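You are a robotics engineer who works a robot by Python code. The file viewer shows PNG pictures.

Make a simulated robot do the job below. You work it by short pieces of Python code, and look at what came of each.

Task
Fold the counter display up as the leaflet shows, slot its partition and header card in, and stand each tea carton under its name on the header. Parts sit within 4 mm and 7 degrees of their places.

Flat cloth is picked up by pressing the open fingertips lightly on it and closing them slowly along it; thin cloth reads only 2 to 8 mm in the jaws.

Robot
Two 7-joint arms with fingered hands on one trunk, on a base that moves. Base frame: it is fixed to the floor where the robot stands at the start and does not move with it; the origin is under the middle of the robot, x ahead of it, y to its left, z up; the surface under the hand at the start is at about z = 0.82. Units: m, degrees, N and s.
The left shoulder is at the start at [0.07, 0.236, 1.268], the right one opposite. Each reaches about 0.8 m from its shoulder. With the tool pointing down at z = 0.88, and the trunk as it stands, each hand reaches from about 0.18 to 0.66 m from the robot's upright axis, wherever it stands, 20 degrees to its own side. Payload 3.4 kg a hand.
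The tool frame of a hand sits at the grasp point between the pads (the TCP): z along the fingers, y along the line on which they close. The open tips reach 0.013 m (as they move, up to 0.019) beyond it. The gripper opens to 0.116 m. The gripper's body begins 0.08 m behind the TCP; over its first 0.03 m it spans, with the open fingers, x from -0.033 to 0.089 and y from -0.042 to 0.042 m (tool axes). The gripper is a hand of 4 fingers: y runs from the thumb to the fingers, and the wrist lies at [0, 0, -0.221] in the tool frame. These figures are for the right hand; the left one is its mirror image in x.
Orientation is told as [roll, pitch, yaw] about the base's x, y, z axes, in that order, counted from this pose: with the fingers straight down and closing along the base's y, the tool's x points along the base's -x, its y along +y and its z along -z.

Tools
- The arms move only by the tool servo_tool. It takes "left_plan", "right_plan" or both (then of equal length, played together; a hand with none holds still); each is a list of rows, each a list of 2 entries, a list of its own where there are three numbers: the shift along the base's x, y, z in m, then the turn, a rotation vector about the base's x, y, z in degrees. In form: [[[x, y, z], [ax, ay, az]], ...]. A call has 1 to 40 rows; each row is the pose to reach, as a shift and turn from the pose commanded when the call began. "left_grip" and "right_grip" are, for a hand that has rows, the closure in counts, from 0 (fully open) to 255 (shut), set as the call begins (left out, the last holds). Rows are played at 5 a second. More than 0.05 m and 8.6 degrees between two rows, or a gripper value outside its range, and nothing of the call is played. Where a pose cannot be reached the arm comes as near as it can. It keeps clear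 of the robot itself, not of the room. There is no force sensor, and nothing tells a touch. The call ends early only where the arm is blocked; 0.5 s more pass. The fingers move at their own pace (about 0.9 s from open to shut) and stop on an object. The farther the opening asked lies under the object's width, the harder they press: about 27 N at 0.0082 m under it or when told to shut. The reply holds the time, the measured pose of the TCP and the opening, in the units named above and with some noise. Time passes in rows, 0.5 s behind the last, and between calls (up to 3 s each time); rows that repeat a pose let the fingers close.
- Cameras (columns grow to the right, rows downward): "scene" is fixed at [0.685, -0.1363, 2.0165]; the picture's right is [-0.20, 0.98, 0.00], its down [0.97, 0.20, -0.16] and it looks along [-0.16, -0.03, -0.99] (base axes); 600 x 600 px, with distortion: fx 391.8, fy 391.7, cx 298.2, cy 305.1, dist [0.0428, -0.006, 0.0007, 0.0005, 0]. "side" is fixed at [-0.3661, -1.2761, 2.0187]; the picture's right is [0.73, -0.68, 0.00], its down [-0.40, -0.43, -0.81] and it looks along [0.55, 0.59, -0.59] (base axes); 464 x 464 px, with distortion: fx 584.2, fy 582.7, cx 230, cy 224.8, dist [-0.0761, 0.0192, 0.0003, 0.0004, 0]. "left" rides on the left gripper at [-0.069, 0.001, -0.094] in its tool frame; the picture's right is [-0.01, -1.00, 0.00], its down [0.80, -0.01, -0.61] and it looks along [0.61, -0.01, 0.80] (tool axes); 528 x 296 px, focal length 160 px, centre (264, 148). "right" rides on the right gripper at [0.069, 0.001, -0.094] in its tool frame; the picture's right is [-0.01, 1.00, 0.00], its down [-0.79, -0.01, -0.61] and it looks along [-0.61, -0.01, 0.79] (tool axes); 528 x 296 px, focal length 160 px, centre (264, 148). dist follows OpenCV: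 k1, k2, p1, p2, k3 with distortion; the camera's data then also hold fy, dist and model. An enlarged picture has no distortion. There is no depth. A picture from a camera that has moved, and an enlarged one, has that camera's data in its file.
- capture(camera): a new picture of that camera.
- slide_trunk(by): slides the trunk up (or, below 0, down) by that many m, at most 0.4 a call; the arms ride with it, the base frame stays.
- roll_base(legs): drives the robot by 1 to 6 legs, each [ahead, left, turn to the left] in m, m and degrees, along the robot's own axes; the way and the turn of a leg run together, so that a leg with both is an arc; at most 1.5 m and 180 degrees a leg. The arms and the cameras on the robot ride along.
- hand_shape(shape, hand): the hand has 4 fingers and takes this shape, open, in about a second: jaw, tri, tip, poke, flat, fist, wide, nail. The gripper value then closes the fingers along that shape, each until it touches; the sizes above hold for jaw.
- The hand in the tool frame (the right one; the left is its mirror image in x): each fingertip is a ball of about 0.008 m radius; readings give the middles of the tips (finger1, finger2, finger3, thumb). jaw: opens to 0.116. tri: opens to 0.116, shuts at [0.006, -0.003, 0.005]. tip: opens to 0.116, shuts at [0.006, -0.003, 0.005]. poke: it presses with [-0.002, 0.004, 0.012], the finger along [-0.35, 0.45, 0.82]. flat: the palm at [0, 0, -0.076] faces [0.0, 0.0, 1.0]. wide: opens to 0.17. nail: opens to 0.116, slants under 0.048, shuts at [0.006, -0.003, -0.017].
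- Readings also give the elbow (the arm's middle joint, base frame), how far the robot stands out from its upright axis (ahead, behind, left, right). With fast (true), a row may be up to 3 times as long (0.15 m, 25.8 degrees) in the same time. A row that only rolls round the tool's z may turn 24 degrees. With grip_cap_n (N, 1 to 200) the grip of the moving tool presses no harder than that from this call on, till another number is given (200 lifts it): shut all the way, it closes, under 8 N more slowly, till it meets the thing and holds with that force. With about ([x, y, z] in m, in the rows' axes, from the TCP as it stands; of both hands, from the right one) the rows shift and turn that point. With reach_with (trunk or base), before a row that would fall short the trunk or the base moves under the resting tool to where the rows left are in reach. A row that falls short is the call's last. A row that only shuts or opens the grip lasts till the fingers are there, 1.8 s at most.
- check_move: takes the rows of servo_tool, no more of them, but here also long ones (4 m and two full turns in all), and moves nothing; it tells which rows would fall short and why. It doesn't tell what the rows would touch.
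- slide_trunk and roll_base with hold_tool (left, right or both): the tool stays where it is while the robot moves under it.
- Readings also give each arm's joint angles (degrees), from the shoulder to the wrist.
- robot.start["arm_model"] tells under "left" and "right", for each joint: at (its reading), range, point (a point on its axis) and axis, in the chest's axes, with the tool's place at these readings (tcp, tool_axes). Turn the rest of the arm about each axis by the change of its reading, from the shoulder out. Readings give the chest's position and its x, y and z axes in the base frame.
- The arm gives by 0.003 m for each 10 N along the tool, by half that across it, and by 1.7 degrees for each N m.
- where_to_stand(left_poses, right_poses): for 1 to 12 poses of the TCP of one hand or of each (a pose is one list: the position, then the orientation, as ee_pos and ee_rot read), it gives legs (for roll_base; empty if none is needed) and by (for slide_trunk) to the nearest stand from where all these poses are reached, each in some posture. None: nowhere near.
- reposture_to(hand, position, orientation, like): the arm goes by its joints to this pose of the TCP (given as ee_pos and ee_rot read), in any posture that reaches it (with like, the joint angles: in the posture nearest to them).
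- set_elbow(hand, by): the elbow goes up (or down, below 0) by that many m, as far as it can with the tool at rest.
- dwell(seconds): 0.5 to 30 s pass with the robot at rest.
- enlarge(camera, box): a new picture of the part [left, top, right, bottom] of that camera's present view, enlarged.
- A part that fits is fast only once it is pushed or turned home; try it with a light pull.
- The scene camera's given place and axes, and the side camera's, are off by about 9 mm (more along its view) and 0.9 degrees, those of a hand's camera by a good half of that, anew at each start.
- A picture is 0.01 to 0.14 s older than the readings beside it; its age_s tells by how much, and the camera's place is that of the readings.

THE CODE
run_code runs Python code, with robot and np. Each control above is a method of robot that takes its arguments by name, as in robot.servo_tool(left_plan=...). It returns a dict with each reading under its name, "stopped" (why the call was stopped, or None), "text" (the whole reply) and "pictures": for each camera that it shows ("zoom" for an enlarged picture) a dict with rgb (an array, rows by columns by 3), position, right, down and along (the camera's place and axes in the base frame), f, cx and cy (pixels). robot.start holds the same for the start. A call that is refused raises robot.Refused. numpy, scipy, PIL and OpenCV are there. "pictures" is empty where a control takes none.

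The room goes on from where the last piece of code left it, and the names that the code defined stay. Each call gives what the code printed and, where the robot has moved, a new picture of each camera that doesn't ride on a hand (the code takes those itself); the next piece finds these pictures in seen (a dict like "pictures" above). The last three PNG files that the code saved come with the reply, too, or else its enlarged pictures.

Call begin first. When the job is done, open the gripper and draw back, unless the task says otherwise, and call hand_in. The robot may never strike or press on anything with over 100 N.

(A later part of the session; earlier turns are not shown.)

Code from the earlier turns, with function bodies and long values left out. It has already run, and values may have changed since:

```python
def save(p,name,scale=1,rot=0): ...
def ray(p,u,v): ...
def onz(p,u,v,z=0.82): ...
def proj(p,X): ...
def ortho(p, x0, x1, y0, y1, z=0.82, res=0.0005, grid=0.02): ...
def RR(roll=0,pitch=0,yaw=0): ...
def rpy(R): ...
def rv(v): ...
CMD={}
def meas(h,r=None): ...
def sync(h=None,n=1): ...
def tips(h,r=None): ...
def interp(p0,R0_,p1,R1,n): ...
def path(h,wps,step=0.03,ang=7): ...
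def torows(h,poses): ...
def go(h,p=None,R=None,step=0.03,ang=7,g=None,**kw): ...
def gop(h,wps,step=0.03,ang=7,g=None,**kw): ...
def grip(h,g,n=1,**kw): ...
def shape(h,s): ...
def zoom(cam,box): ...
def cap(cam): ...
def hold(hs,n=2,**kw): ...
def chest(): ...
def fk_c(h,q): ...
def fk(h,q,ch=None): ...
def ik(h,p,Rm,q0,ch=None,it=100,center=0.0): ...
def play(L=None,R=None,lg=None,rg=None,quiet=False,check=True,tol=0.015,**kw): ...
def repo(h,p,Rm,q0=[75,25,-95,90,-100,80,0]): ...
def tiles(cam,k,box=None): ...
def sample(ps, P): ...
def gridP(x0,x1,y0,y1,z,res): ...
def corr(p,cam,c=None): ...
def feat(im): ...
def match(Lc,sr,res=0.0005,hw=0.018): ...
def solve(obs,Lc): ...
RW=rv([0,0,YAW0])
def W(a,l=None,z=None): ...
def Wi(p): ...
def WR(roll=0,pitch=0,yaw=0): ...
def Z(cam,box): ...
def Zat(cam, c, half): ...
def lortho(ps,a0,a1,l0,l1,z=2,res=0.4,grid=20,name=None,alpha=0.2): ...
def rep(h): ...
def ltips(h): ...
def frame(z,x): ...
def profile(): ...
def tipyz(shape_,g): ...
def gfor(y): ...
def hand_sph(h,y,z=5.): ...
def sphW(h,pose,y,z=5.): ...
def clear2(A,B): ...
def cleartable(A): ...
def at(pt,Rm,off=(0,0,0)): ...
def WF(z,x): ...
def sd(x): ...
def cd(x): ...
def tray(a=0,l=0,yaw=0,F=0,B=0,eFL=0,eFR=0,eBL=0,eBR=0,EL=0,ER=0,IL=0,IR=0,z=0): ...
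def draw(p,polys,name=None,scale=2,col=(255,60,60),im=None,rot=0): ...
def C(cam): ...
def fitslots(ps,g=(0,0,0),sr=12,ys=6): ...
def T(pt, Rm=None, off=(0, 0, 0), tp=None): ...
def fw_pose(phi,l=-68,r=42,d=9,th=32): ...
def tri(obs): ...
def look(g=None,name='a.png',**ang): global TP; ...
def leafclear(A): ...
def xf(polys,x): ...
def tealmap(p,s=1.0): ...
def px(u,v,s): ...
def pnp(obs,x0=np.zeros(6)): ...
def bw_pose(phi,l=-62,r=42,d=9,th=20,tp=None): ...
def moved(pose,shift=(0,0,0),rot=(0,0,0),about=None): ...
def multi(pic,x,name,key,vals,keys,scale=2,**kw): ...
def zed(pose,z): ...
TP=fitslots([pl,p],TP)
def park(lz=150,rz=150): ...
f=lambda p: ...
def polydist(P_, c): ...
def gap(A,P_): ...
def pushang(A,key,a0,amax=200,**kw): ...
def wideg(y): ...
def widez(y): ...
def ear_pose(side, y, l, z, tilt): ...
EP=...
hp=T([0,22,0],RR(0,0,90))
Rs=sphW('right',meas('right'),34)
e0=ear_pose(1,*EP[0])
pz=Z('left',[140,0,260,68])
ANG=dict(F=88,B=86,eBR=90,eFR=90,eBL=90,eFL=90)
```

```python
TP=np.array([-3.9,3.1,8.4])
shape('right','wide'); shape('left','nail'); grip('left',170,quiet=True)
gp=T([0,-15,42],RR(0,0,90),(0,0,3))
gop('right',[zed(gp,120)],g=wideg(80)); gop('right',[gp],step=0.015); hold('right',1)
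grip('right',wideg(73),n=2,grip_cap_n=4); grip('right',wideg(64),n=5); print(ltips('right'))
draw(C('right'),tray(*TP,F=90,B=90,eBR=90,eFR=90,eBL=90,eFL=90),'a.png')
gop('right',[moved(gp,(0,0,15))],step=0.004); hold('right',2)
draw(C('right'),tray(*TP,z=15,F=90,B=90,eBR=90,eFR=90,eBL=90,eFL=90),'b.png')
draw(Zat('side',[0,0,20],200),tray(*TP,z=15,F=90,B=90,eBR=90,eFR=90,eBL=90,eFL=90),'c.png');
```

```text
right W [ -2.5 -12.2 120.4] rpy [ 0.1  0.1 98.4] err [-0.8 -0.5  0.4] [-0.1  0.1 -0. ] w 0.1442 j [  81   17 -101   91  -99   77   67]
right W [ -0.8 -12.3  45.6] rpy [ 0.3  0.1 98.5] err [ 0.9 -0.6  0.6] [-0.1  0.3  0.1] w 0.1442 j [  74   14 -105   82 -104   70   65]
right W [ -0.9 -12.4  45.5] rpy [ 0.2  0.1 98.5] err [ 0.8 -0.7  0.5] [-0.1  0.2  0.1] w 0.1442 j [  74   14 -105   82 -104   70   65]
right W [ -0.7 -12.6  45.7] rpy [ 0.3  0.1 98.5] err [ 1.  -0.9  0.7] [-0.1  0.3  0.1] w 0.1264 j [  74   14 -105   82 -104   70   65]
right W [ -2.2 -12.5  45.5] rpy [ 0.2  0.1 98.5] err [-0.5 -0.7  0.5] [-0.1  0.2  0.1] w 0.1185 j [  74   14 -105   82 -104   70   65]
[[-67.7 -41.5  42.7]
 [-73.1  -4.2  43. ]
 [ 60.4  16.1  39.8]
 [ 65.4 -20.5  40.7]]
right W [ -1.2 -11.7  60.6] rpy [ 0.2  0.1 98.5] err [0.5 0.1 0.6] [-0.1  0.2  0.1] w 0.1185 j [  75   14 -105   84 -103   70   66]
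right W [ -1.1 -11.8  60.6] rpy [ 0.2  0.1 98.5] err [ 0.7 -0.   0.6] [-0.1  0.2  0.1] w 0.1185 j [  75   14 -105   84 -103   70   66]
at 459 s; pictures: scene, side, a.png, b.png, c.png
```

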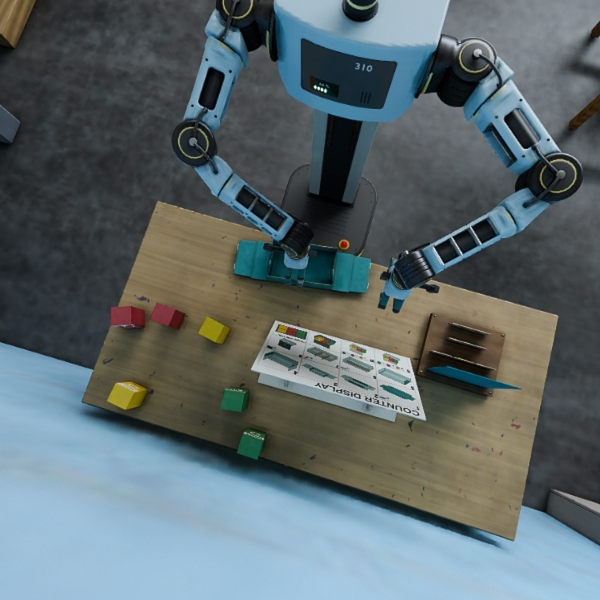

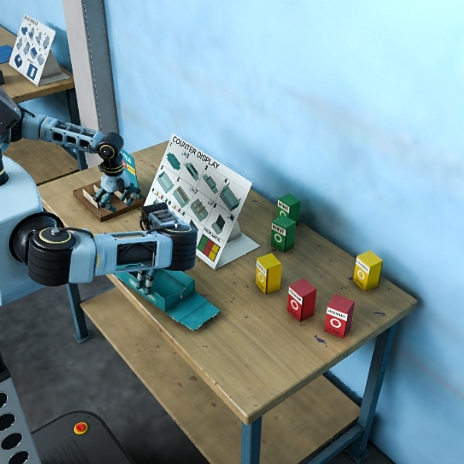

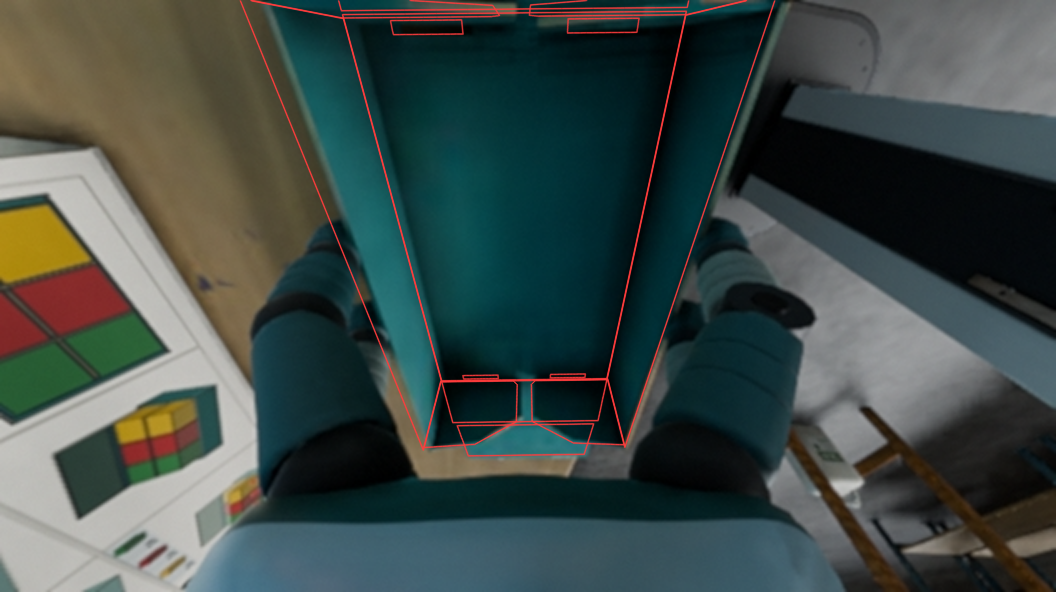

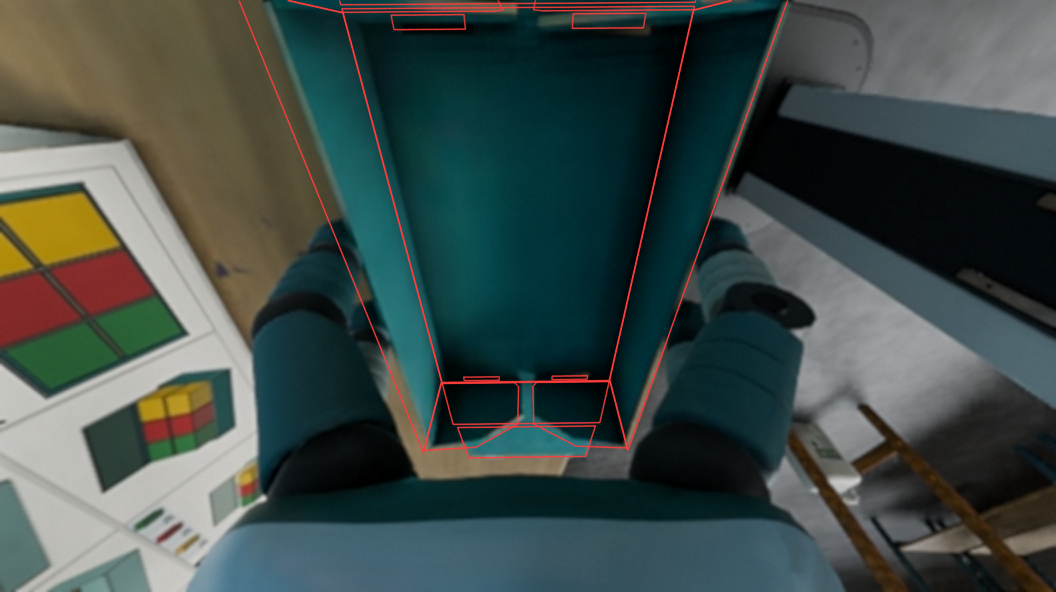

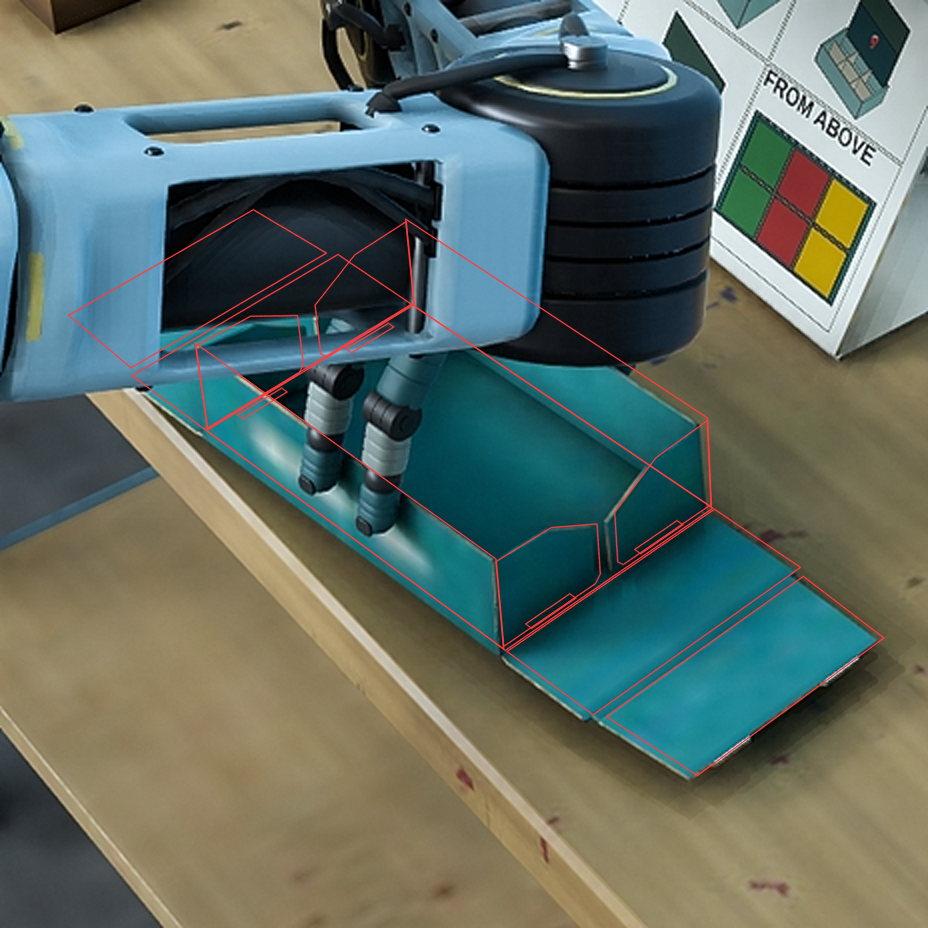

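```python
TPo=TP.copy(); TP=np.array([10.,0,0])
gp=T([2,-15,42],RR(0,0,90),(0,0,3))
gop('right',[moved(gp,(0,0,30))],step=0.005,ang=2); hold('right',1)
def hook_end(side,l,z,tilt,g=150,a=0):
    y,zz=tipyz('nail',g)
    Fm=frame([0,-side*sd(tilt),-cd(tilt)],[-1,0,0] if side>0 else [1,0,0])   # camera on the far side
    s=np.sign(Fm[1,1]*side)   # tool y sign of the outer pair
    return T([a,side*l,z],Fm,(0,s*y,zz))
h0=hook_end(1,228,13,32)
print(rpy(RW.T@h0[1]),cleartable(sphW('left',h0,*tipyz('nail',150))),leafclear(sphW('left',h0,*tipyz('nail',150))))
gop('left',[moved(h0,(0,0,90))],g=150); gop('left',[moved(h0,(0,0,15))],step=0.012); hold('left',1)
ANG=dict(F=90,B=90,eBR=90,eFR=90,eBL=90,eFL=90)
draw(C('left'),tray(*TP,z=30,**ANG),'a.png'); print(ltips('left'))
```

```text
right W [ 12.4 -14.9  75.7] rpy [ 0.1  0.3 90.3] err [0.4 0.1 0.7] [-0.3  0.1  0.3] w 0.1185 j [  76   15 -103   82 -102   72   71]
right W [ 12.5 -14.9  75.8] rpy [ 0.1  0.4 90.3] err [0.5 0.1 0.8] [-0.4  0.1  0.3] w 0.1181 j [  76   15 -103   82 -102   72   71]
[-32.   0.   0.] 5.000000000000025 114.9854999328929
left W [ 10.5 196.8 107.2] rpy [-31.9   0.   -0.1] err [ 0.5  0.9 -0.8] [ 0.1 -0.  -0.1] w 0.048 j [ 70  62 -95  97 -71  53 -68]
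left W [ 11.1 196.3  33.3] rpy [-31.9  -0.1  -0.1] err [1.1 0.5 0.3] [ 0.1 -0.1 -0.1] w 0.048 j [ 62  55 -95  86 -70  47 -76]
left W [ 11.  196.3  33.2] rpy [-31.9  -0.2  -0.1] err [1.  0.5 0.2] [ 0.1 -0.2 -0.1] w 0.048 j [ 62  55 -95  86 -70  47 -76]
[[ 29.8 227.6  30.5]
 [ -7.9 229.1  29.9]
 [ -8.3 180.5  60.1]
 [ 30.1 178.4  59.4]]
at 467 s; pictures: scene, side, a.png
```

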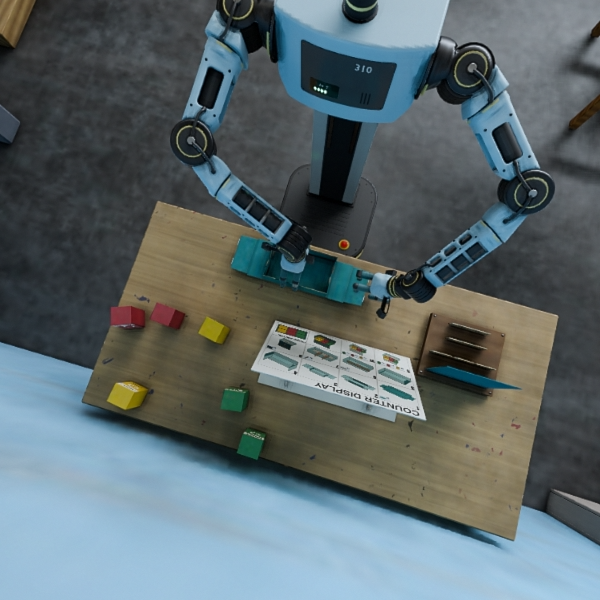

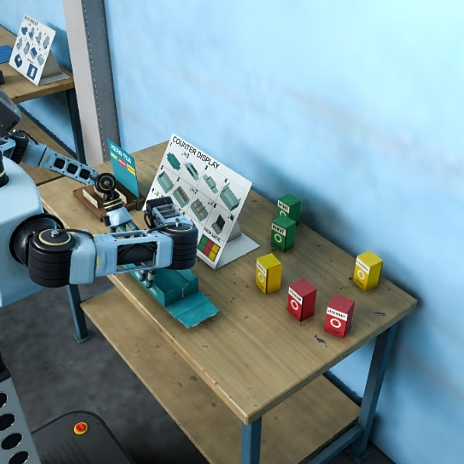

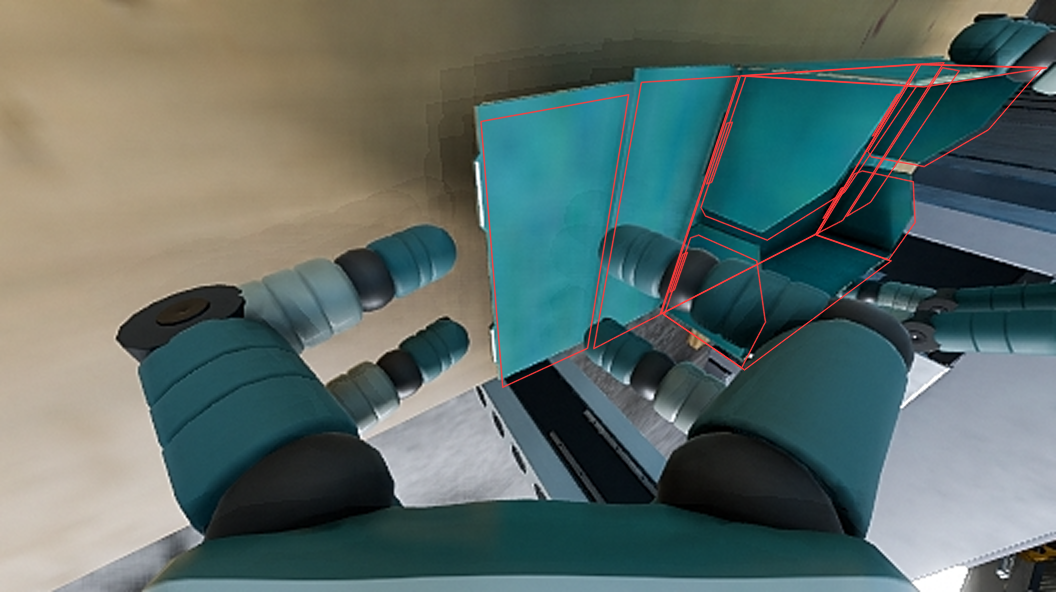

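```python
gop('left',[hook_end(1,228,11.5,32,a=1)],step=0.005); gop('left',[hook_end(1,194,11.5,32,a=1)],step=0.005); hold('left',1)
save(C('left'),'a.png',2)
gop('right',[moved(gp,(0,0,0.5))],step=0.004); hold('right',1)
grip('right',wideg(80),n=3,grip_cap_n=200)
gop('right',[zed(gp,125)],step=0.015); shape('right','jaw')
p=Zat('side',[10,0,20],200); pl=C('left'); pr=C('right')
draw(p,tray(*TP,EL=12,**ANG),'b.png'); draw(pr,tray(*TP,EL=12,**ANG),'c.png');
```

```text
left W [ 11.6 195.3  16.8] rpy [-32.   0.   0.] err [ 0.6 -0.6  0.3] [-0.  0.  0.] w 0.048 j [ 60  53 -95  83 -70  46 -78]
left W [ 11.3 162.6  17.7] rpy [-32.   0.   0.] err [0.3 0.7 1.2] [-0.  0.  0.] w 0.048 j [ 61  49 -97  84 -72  44 -73]
left W [ 11.3 162.5  17.8] rpy [-32.   0.   0.] err [0.3 0.6 1.3] [-0.  0.  0.] w 0.048 j [ 61  49 -97  84 -72  44 -73]
right W [ 11.8 -13.9  47.5] rpy [ 0.1  0.3 90.3] err [-0.2  1.1  2. ] [-0.3  0.1  0.3] w 0.1174 j [  73   13 -104   78 -104   70   70]
right W [ 11.8 -14.   47.4] rpy [ 0.1  0.4 90.3] err [-0.2  1.   1.9] [-0.4  0.1  0.3] w 0.1174 j [  73   13 -104   78 -104   70   70]
right W [ 13.2 -15.1  45. ] rpy [ 0.1  0.3 90.3] err [ 1.2 -0.1 -0.5] [-0.3  0.1  0.3] w 0.145 j [  73   13 -104   78 -104   69   70]
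right W [ 12.4 -14.5 125.7] rpy [ 0.1  0.3 90.3] err [0.4 0.5 0.7] [-0.3  0.1  0.3] w 0.145 j [  80   17 -100   87  -99   77   73]
at 477 s; pictures: scene, side, a.png, b.png, c.png
```

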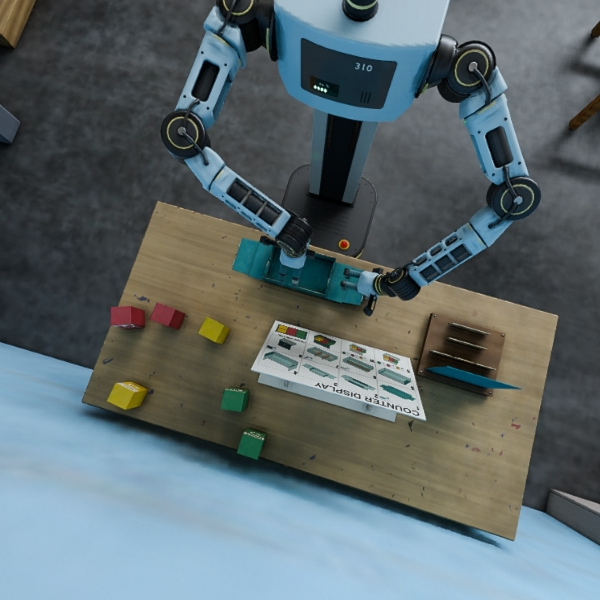

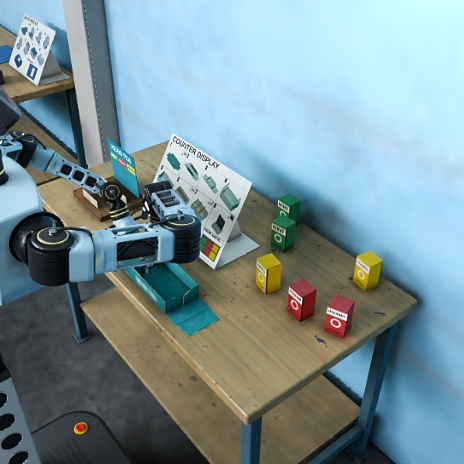

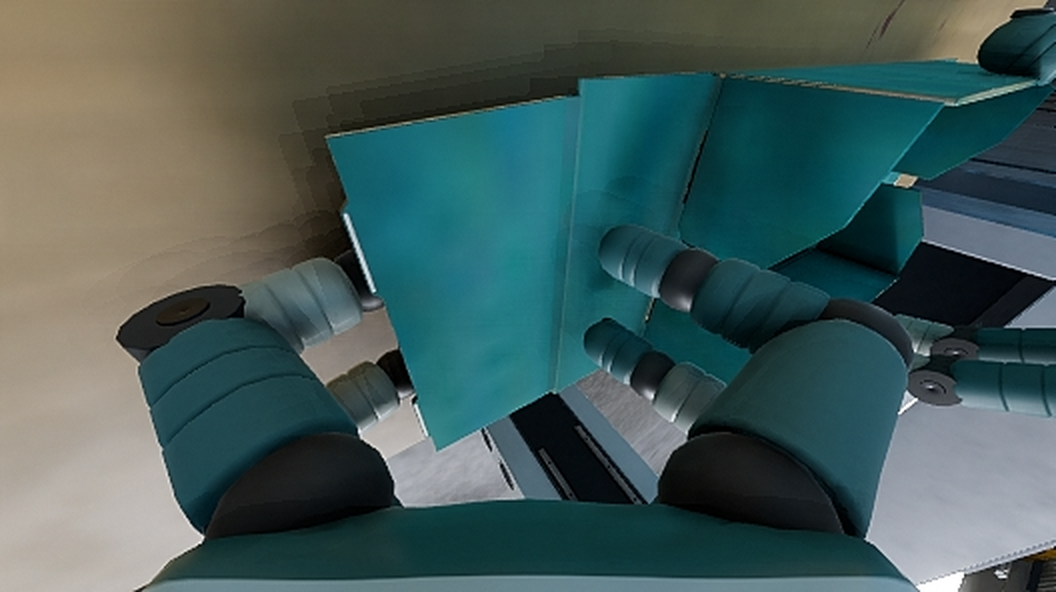

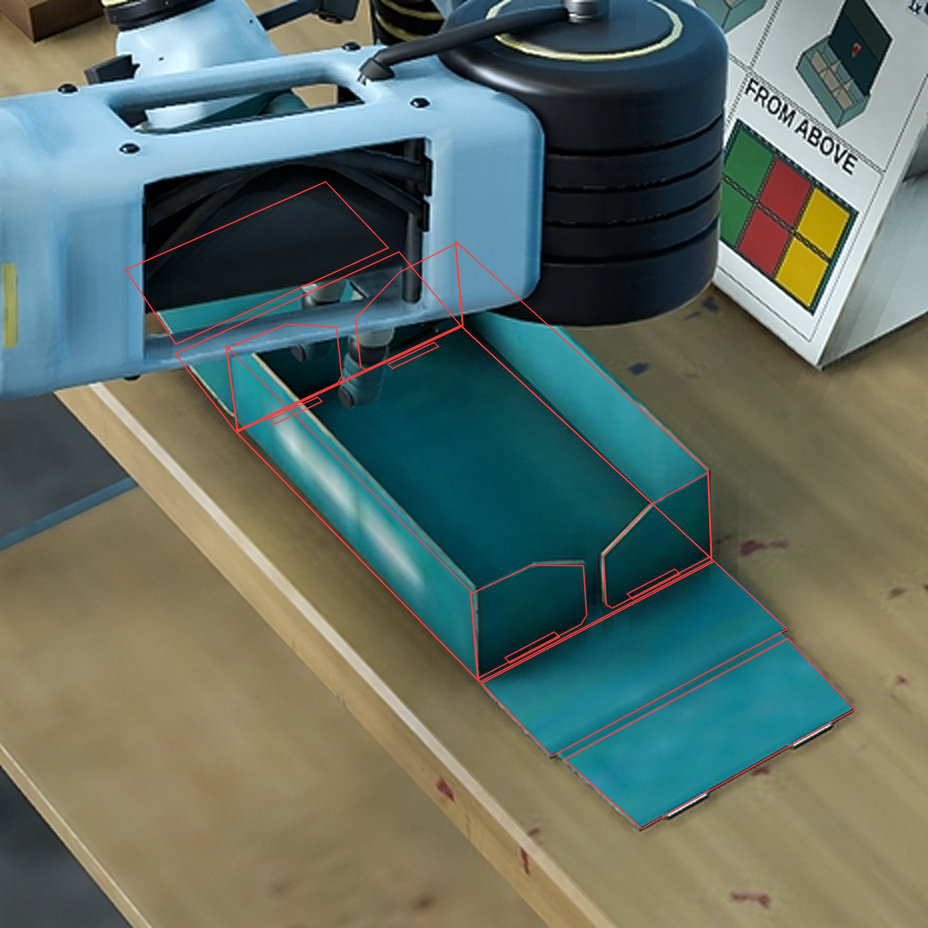

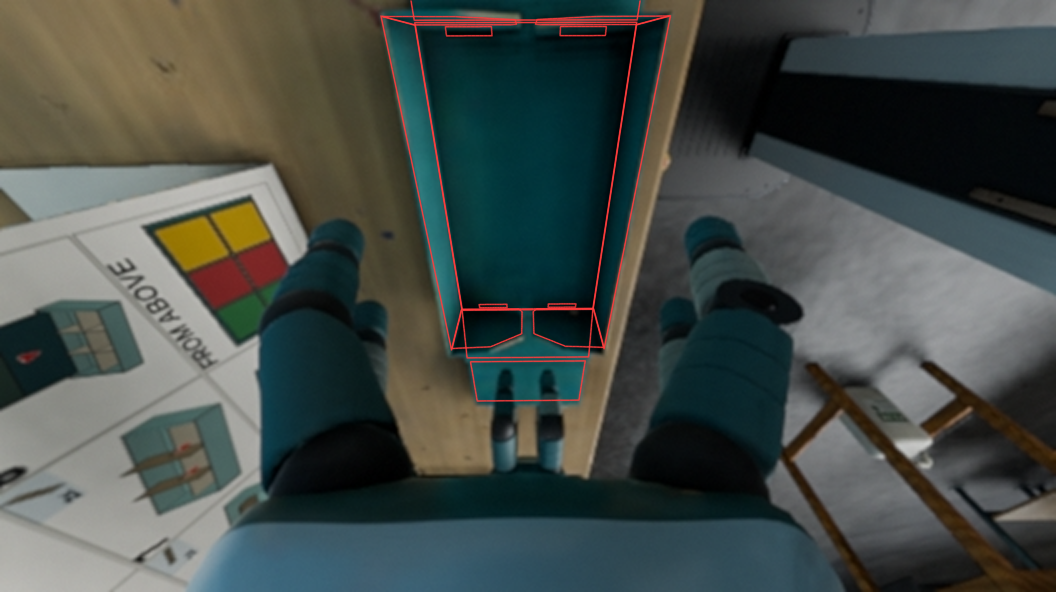

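```python
hp=T([0,-42,0],RR(0,0,90))
gop('right',[zed(hp,110)],g=gfor(24)); gop('right',[zed(hp,25)],step=0.015); gop('right',[zed(hp,9)],step=0.003); hold('right',1)
Rs=sphW('right',meas('right'),24)
def st1(side,pol,a=0,g=150):
    R_=np.interp(pol,[7,25],[94.7,90]); return hook_end(side,100+R_*cd(pol),1+R_*sd(pol),np.interp(pol,[40,100],[32,38]),g,a)
print([round(clear2(sphW('left',st1(1,p),*tipyz('nail',150)),Rs)) for p in(40,60,80,90,100)])
play(L=[st1(1,p) for p in np.arange(10,61,4)]); hold('left',1); rep('right')
draw(C('left'),tray(*TP,EL=50,IL=30,**ANG),'a.png'); draw(C('right'),tray(*TP,EL=50,IL=30,**ANG),'b.png');
```

```text
right W [  9.1 -41.1 110. ] rpy [-0.1  0.  90.1] err [-0.9  0.9  0. ] [ 0.  -0.1  0.1] w 0.0636 j [  79   22 -101   90 -101   75   72]
right W [ 10.  -41.8  25.7] rpy [-0.   0.2 89.8] err [0.  0.2 0.7] [-0.2  0.  -0.2] w 0.0303 j [  71   17 -105   80 -106   67   69]
right W [ 10.9 -43.4  15.1] rpy [-0.1  0.1 89.9] err [ 0.9 -1.4  6.1] [-0.1 -0.1 -0.1] w 0.0319 j [  70   16 -105   77 -106   66   68]
right W [ 11.  -43.3  15.1] rpy [ 0.  0. 90.] err [ 1.  -1.3  6.1] [0. 0. 0.] w 0.0325 j [  70   16 -105   77 -106   66   68]
[87, 63, 38, 25, 12]
left W [ 10.9 115.2  83.9] rpy [-33.7   0.    0. ] err [ 0.9 -0.5  0.6] [0.1 0.  0. ] w 0.0478 j [ 68  50 -96  95 -76  46 -59]
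left W [ 11.  115.2  83.8] rpy [-33.7   0.    0. ] err [ 1.  -0.5  0.5] [0.1 0.  0. ] w 0.0478 j [ 68  50 -96  95 -76  46 -59]
right W [ 10.9 -43.4  15.3] rpy [ 0.1 -0.1 90. ] err [ 0.9 -1.4  6.3] [0.1 0.1 0. ] w 0.0321 j [  70   16 -105   77 -106   66   68]
at 487 s; pictures: scene, side, a.png, b.png
```

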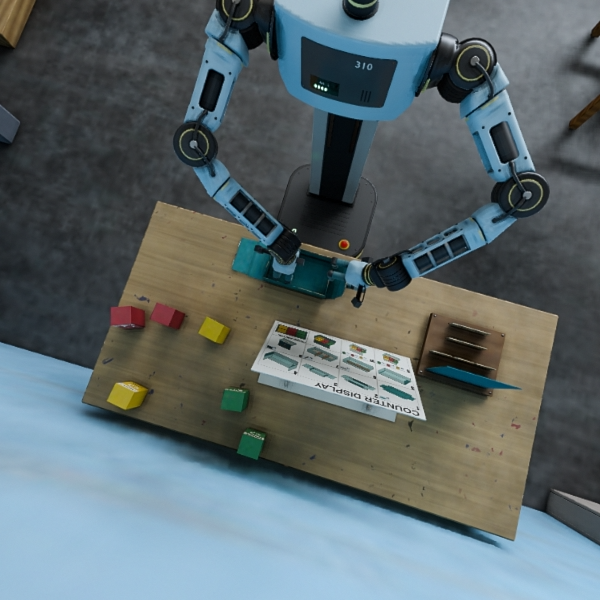

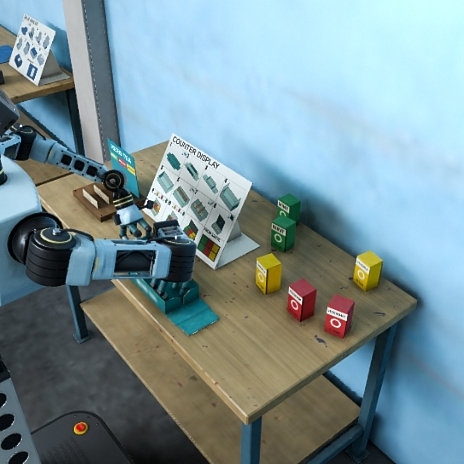

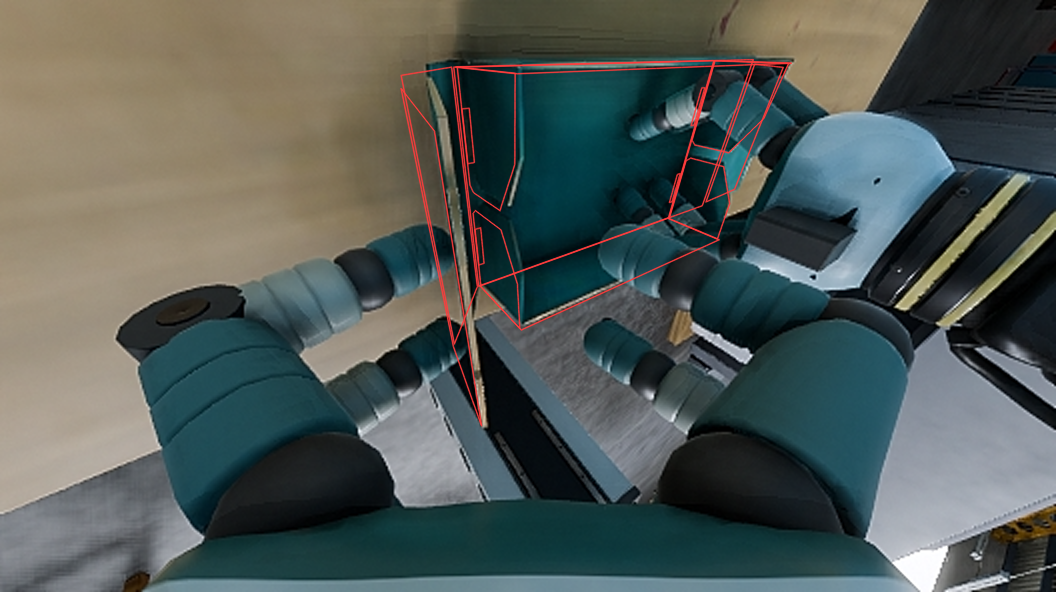

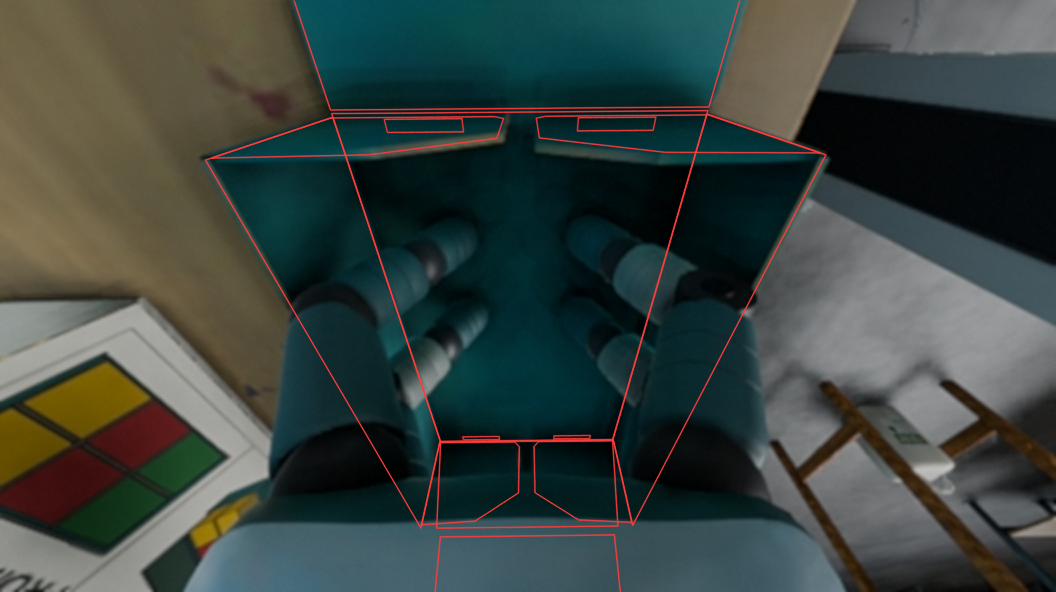

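```python
play(L=[st1(1,p) for p in np.arange(62,99,4)]); hold('left',1); rep('right')
draw(C('left'),tray(*TP,EL=90,IL=35,**ANG),'a.png')
play(L=[st1(1,p) for p in np.arange(94,49,-4)]); hold('left',2)
draw(C('left'),tray(*TP,EL=55,IL=10,**ANG),'b.png');
```

```text
left W [ 9.4 55.7 97.8] rpy [-37.6  -0.1   0. ] err [-0.6 -0.3 -0.5] [ 0.2 -0.1  0. ] w 0.0477 j [ 69  44 -97  95 -76  42 -54]
left W [ 9.4 55.5 97.9] rpy [-37.6  -0.1   0. ] err [-0.6 -0.5 -0.4] [ 0.2 -0.1  0. ] w 0.0476 j [ 69  44 -97  95 -76  42 -54]
right W [ 11.8 -42.7  16.4] rpy [ 0.  -0.2 90. ] err [ 1.8 -0.7  7.4] [ 0.2 -0.   0. ] w 0.0316 j [  70   16 -105   78 -106   66   68]
left W [ 10.7 126.2  76.4] rpy [-33.2   0.2  -0.1] err [0.7 0.4 0.9] [-0.2  0.2 -0.1] w 0.0477 j [ 67  51 -97  94 -76  46 -61]
left W [ 10.5 126.2  76.5] rpy [-33.2   0.2  -0.1] err [0.5 0.4 1. ] [-0.2  0.2 -0.1] w 0.0477 j [ 67  51 -97  94 -76  46 -61]
at 494 s; pictures: scene, side, a.png, b.png
```

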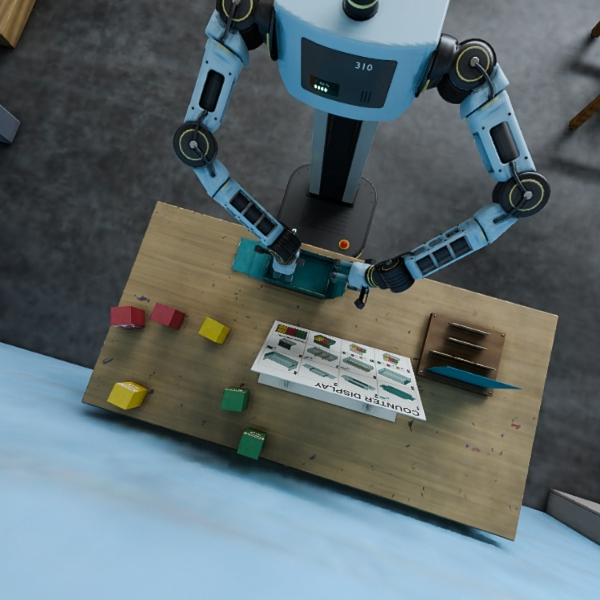

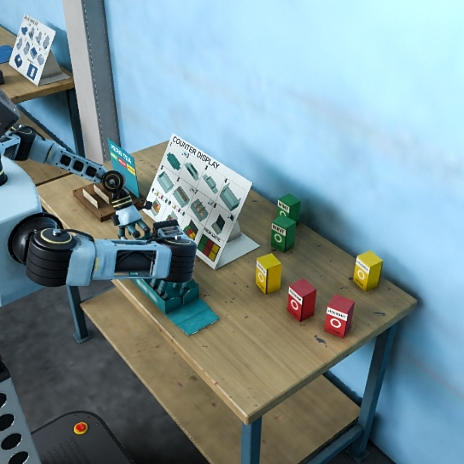

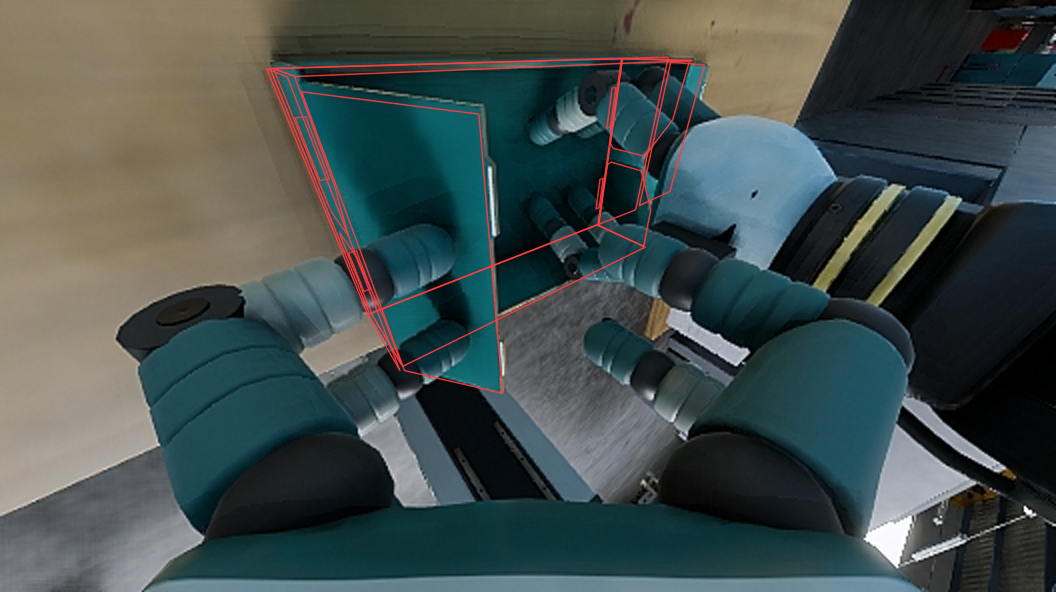

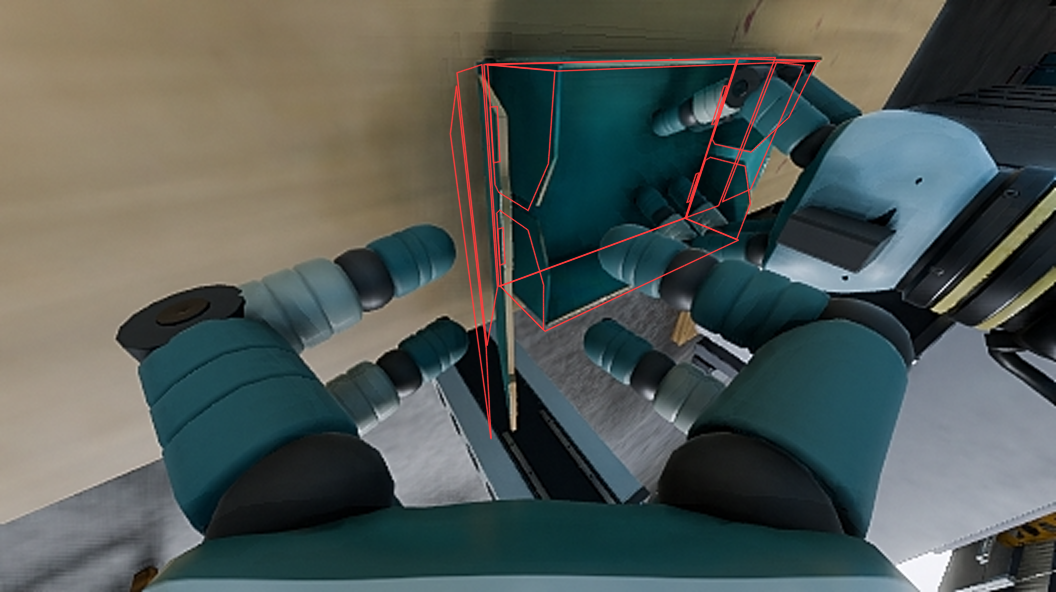

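```python
gop('left',[moved(CMD['left'],(0,24,52)),moved(CMD['left'],(0,50,80))],step=0.012)
gop('right',[zed(CMD['right'],125)],step=0.015)
play(L=path('left',[(W(10,250,190),WR(0,0,90))]),R=path('right',[(W(10,-290,150),WR(0,0,180))]),quiet=True); hold(['left','right'],1,quiet=True)
shape('left','wide'); shape('right','nail'); grip('right',150,n=2,quiet=True)
p=Zat('scene',[TP[0],TP[1],20],200); draw(p,tray(*TP,EL=62,IL=6,**ANG),'a.png',scale=1.8,rot=2);
```

```text
left W [ 10.2 177.8 154.6] rpy [-33.2   0.2  -0.1] err [ 0.2  2.1 -0.9] [-0.2  0.2 -0.1] w 0.0477 j [ 74  62 -92 102 -71  56 -62]
right W [ 11.3 -41.3 125. ] rpy [ 0.1  0.1 90. ] err [1.3 0.7 0. ] [-0.1  0.1 -0. ] w 0.0324 j [  81   22 -100   92  -99   77   72]
at 507 s; pictures: scene, side, a.png
```

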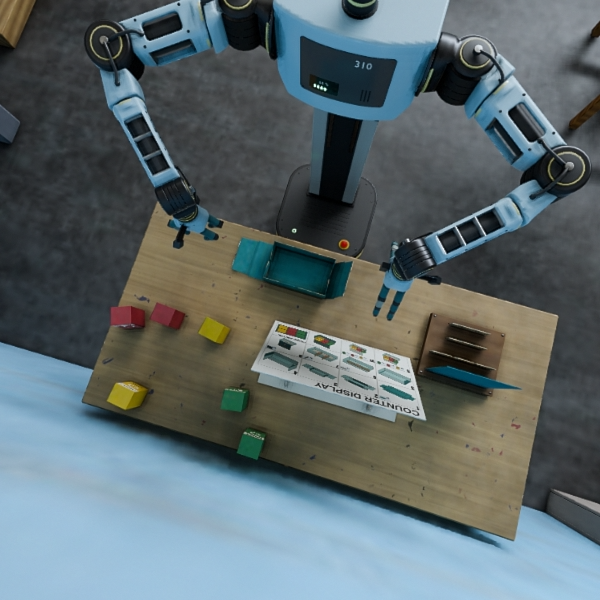

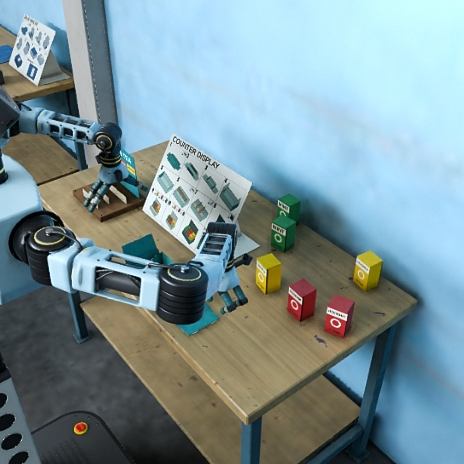

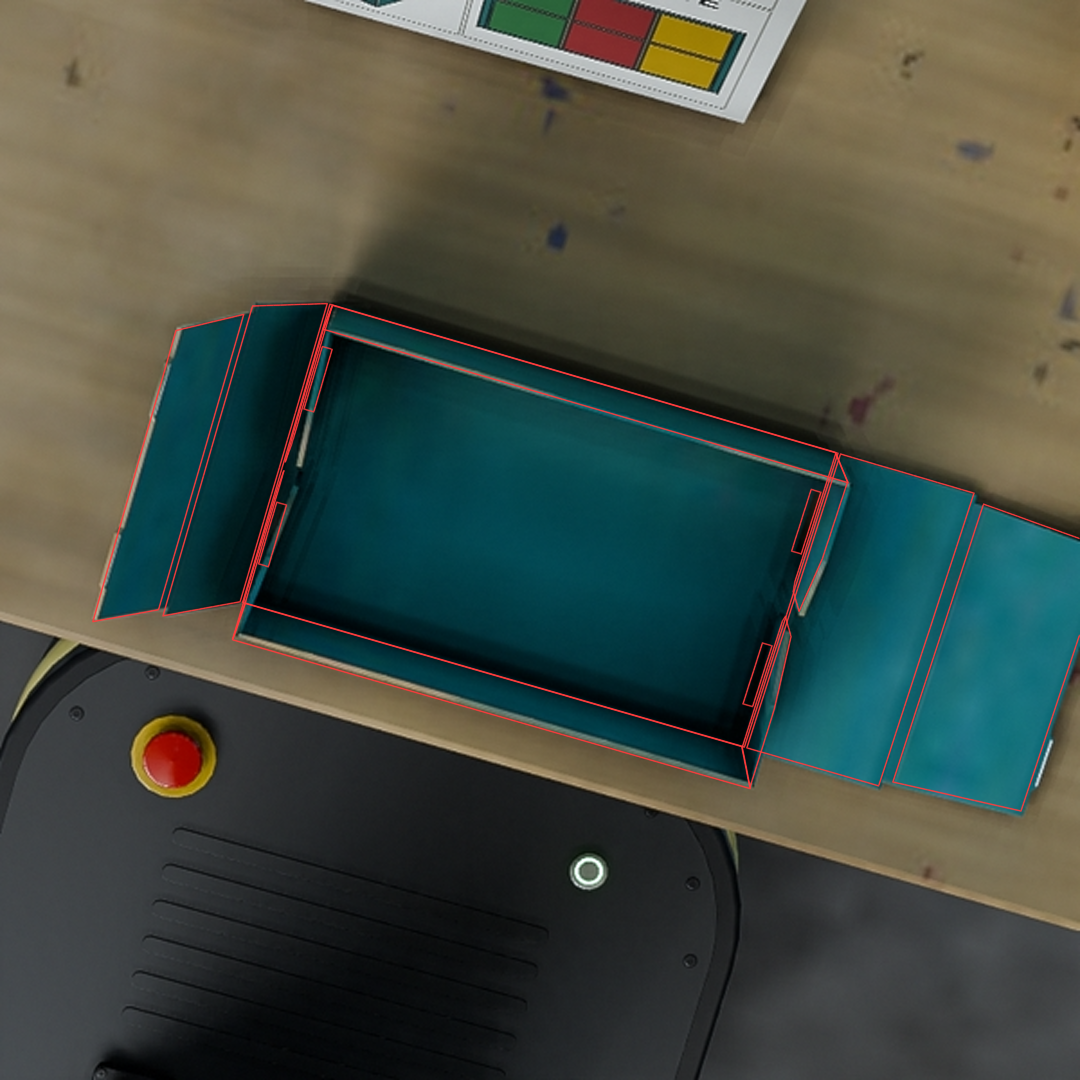

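```python
gp=T([0,0,42],RR(0,0,90),(0,0,3))
gop('left',[zed(gp,150)],g=wideg(80)); gop('left',[gp],step=0.015); hold('left',1,quiet=True)
grip('left',wideg(73),n=2,grip_cap_n=3,quiet=True); grip('left',wideg(65),n=5)
gop('left',[moved(gp,(0,0,30))],step=0.004); hold('left',1,quiet=True)
h0=hook_end(-1,228,11.5,32); print(rpy(RW.T@h0[1]))
gop('right',[moved(h0,(0,0,90))],g=150); gop('right',[moved(h0,(0,0,15))],step=0.012); gop('right',[h0],step=0.005); hold('right',1)
draw(C('right'),tray(*TP,z=30,EL=62,**ANG),'a.png'); print(ltips('right'))
draw(Zat('side',[10,-150,20],130),tray(*TP,z=30,EL=62,**ANG),'b.png');
```

```text
left W [ 11.    0.5 149.9] rpy [ 0.3 -0.2 90.1] err [ 1.   0.5 -0.1] [0.2 0.3 0.1] w 0.1444 j [ 81  14 -97  86 -98  80  72]
left W [ 8.9  1.3 44.2] rpy [ 0.3 -0.2 90.1] err [-1.1  1.3 -0.8] [0.2 0.3 0.1] w 0.1444 j [  70   10 -103   74 -105   70   69]
left W [10.2  0.8 45.7] rpy [ 0.2 -0.2 90. ] err [0.2 0.8 0.7] [0.2 0.2 0. ] w 0.1221 j [  70   10 -103   74 -105   70   69]
left W [ 9.1  0.7 75.7] rpy [ 0.2 -0.2 90. ] err [-0.9  0.7  0.7] [0.2 0.2 0. ] w 0.1221 j [  73   11 -101   79 -104   73   70]
[-32.   0. 180.]
right W [  12.2 -196.4  106.5] rpy [ -32.1    0.  -179.6] err [ 2.2 -0.6  0. ] [0.1 0.  0.4] w 0.0482 j [ 70  62 -97  96 -71  50 -69]
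right W [  10.2 -195.7   32.9] rpy [ -32.1    0.1 -179.7] err [0.2 0.1 1.4] [ 0.1 -0.1  0.3] w 0.0482 j [ 61  55 -97  85 -69  44 -78]
right W [  10.8 -196.5   17.1] rpy [ -32.1    0.1 -179.7] err [ 0.8 -0.6  0.6] [ 0.1 -0.1  0.3] w 0.0482 j [ 59  53 -96  82 -68  44 -80]
right W [  10.9 -196.7   16.8] rpy [ -32.1    0.1 -179.8] err [ 0.9 -0.8  0.3] [ 0.1 -0.1  0.2] w 0.0482 j [ 59  53 -96  82 -68  44 -80]
[[  29.9 -227.1   13.2]
 [  -8.  -228.1   13.1]
 [  -8.  -179.8   43.2]
 [  29.7 -178.8   43.1]]
at 522 s; pictures: scene, side, a.png, b.png
```

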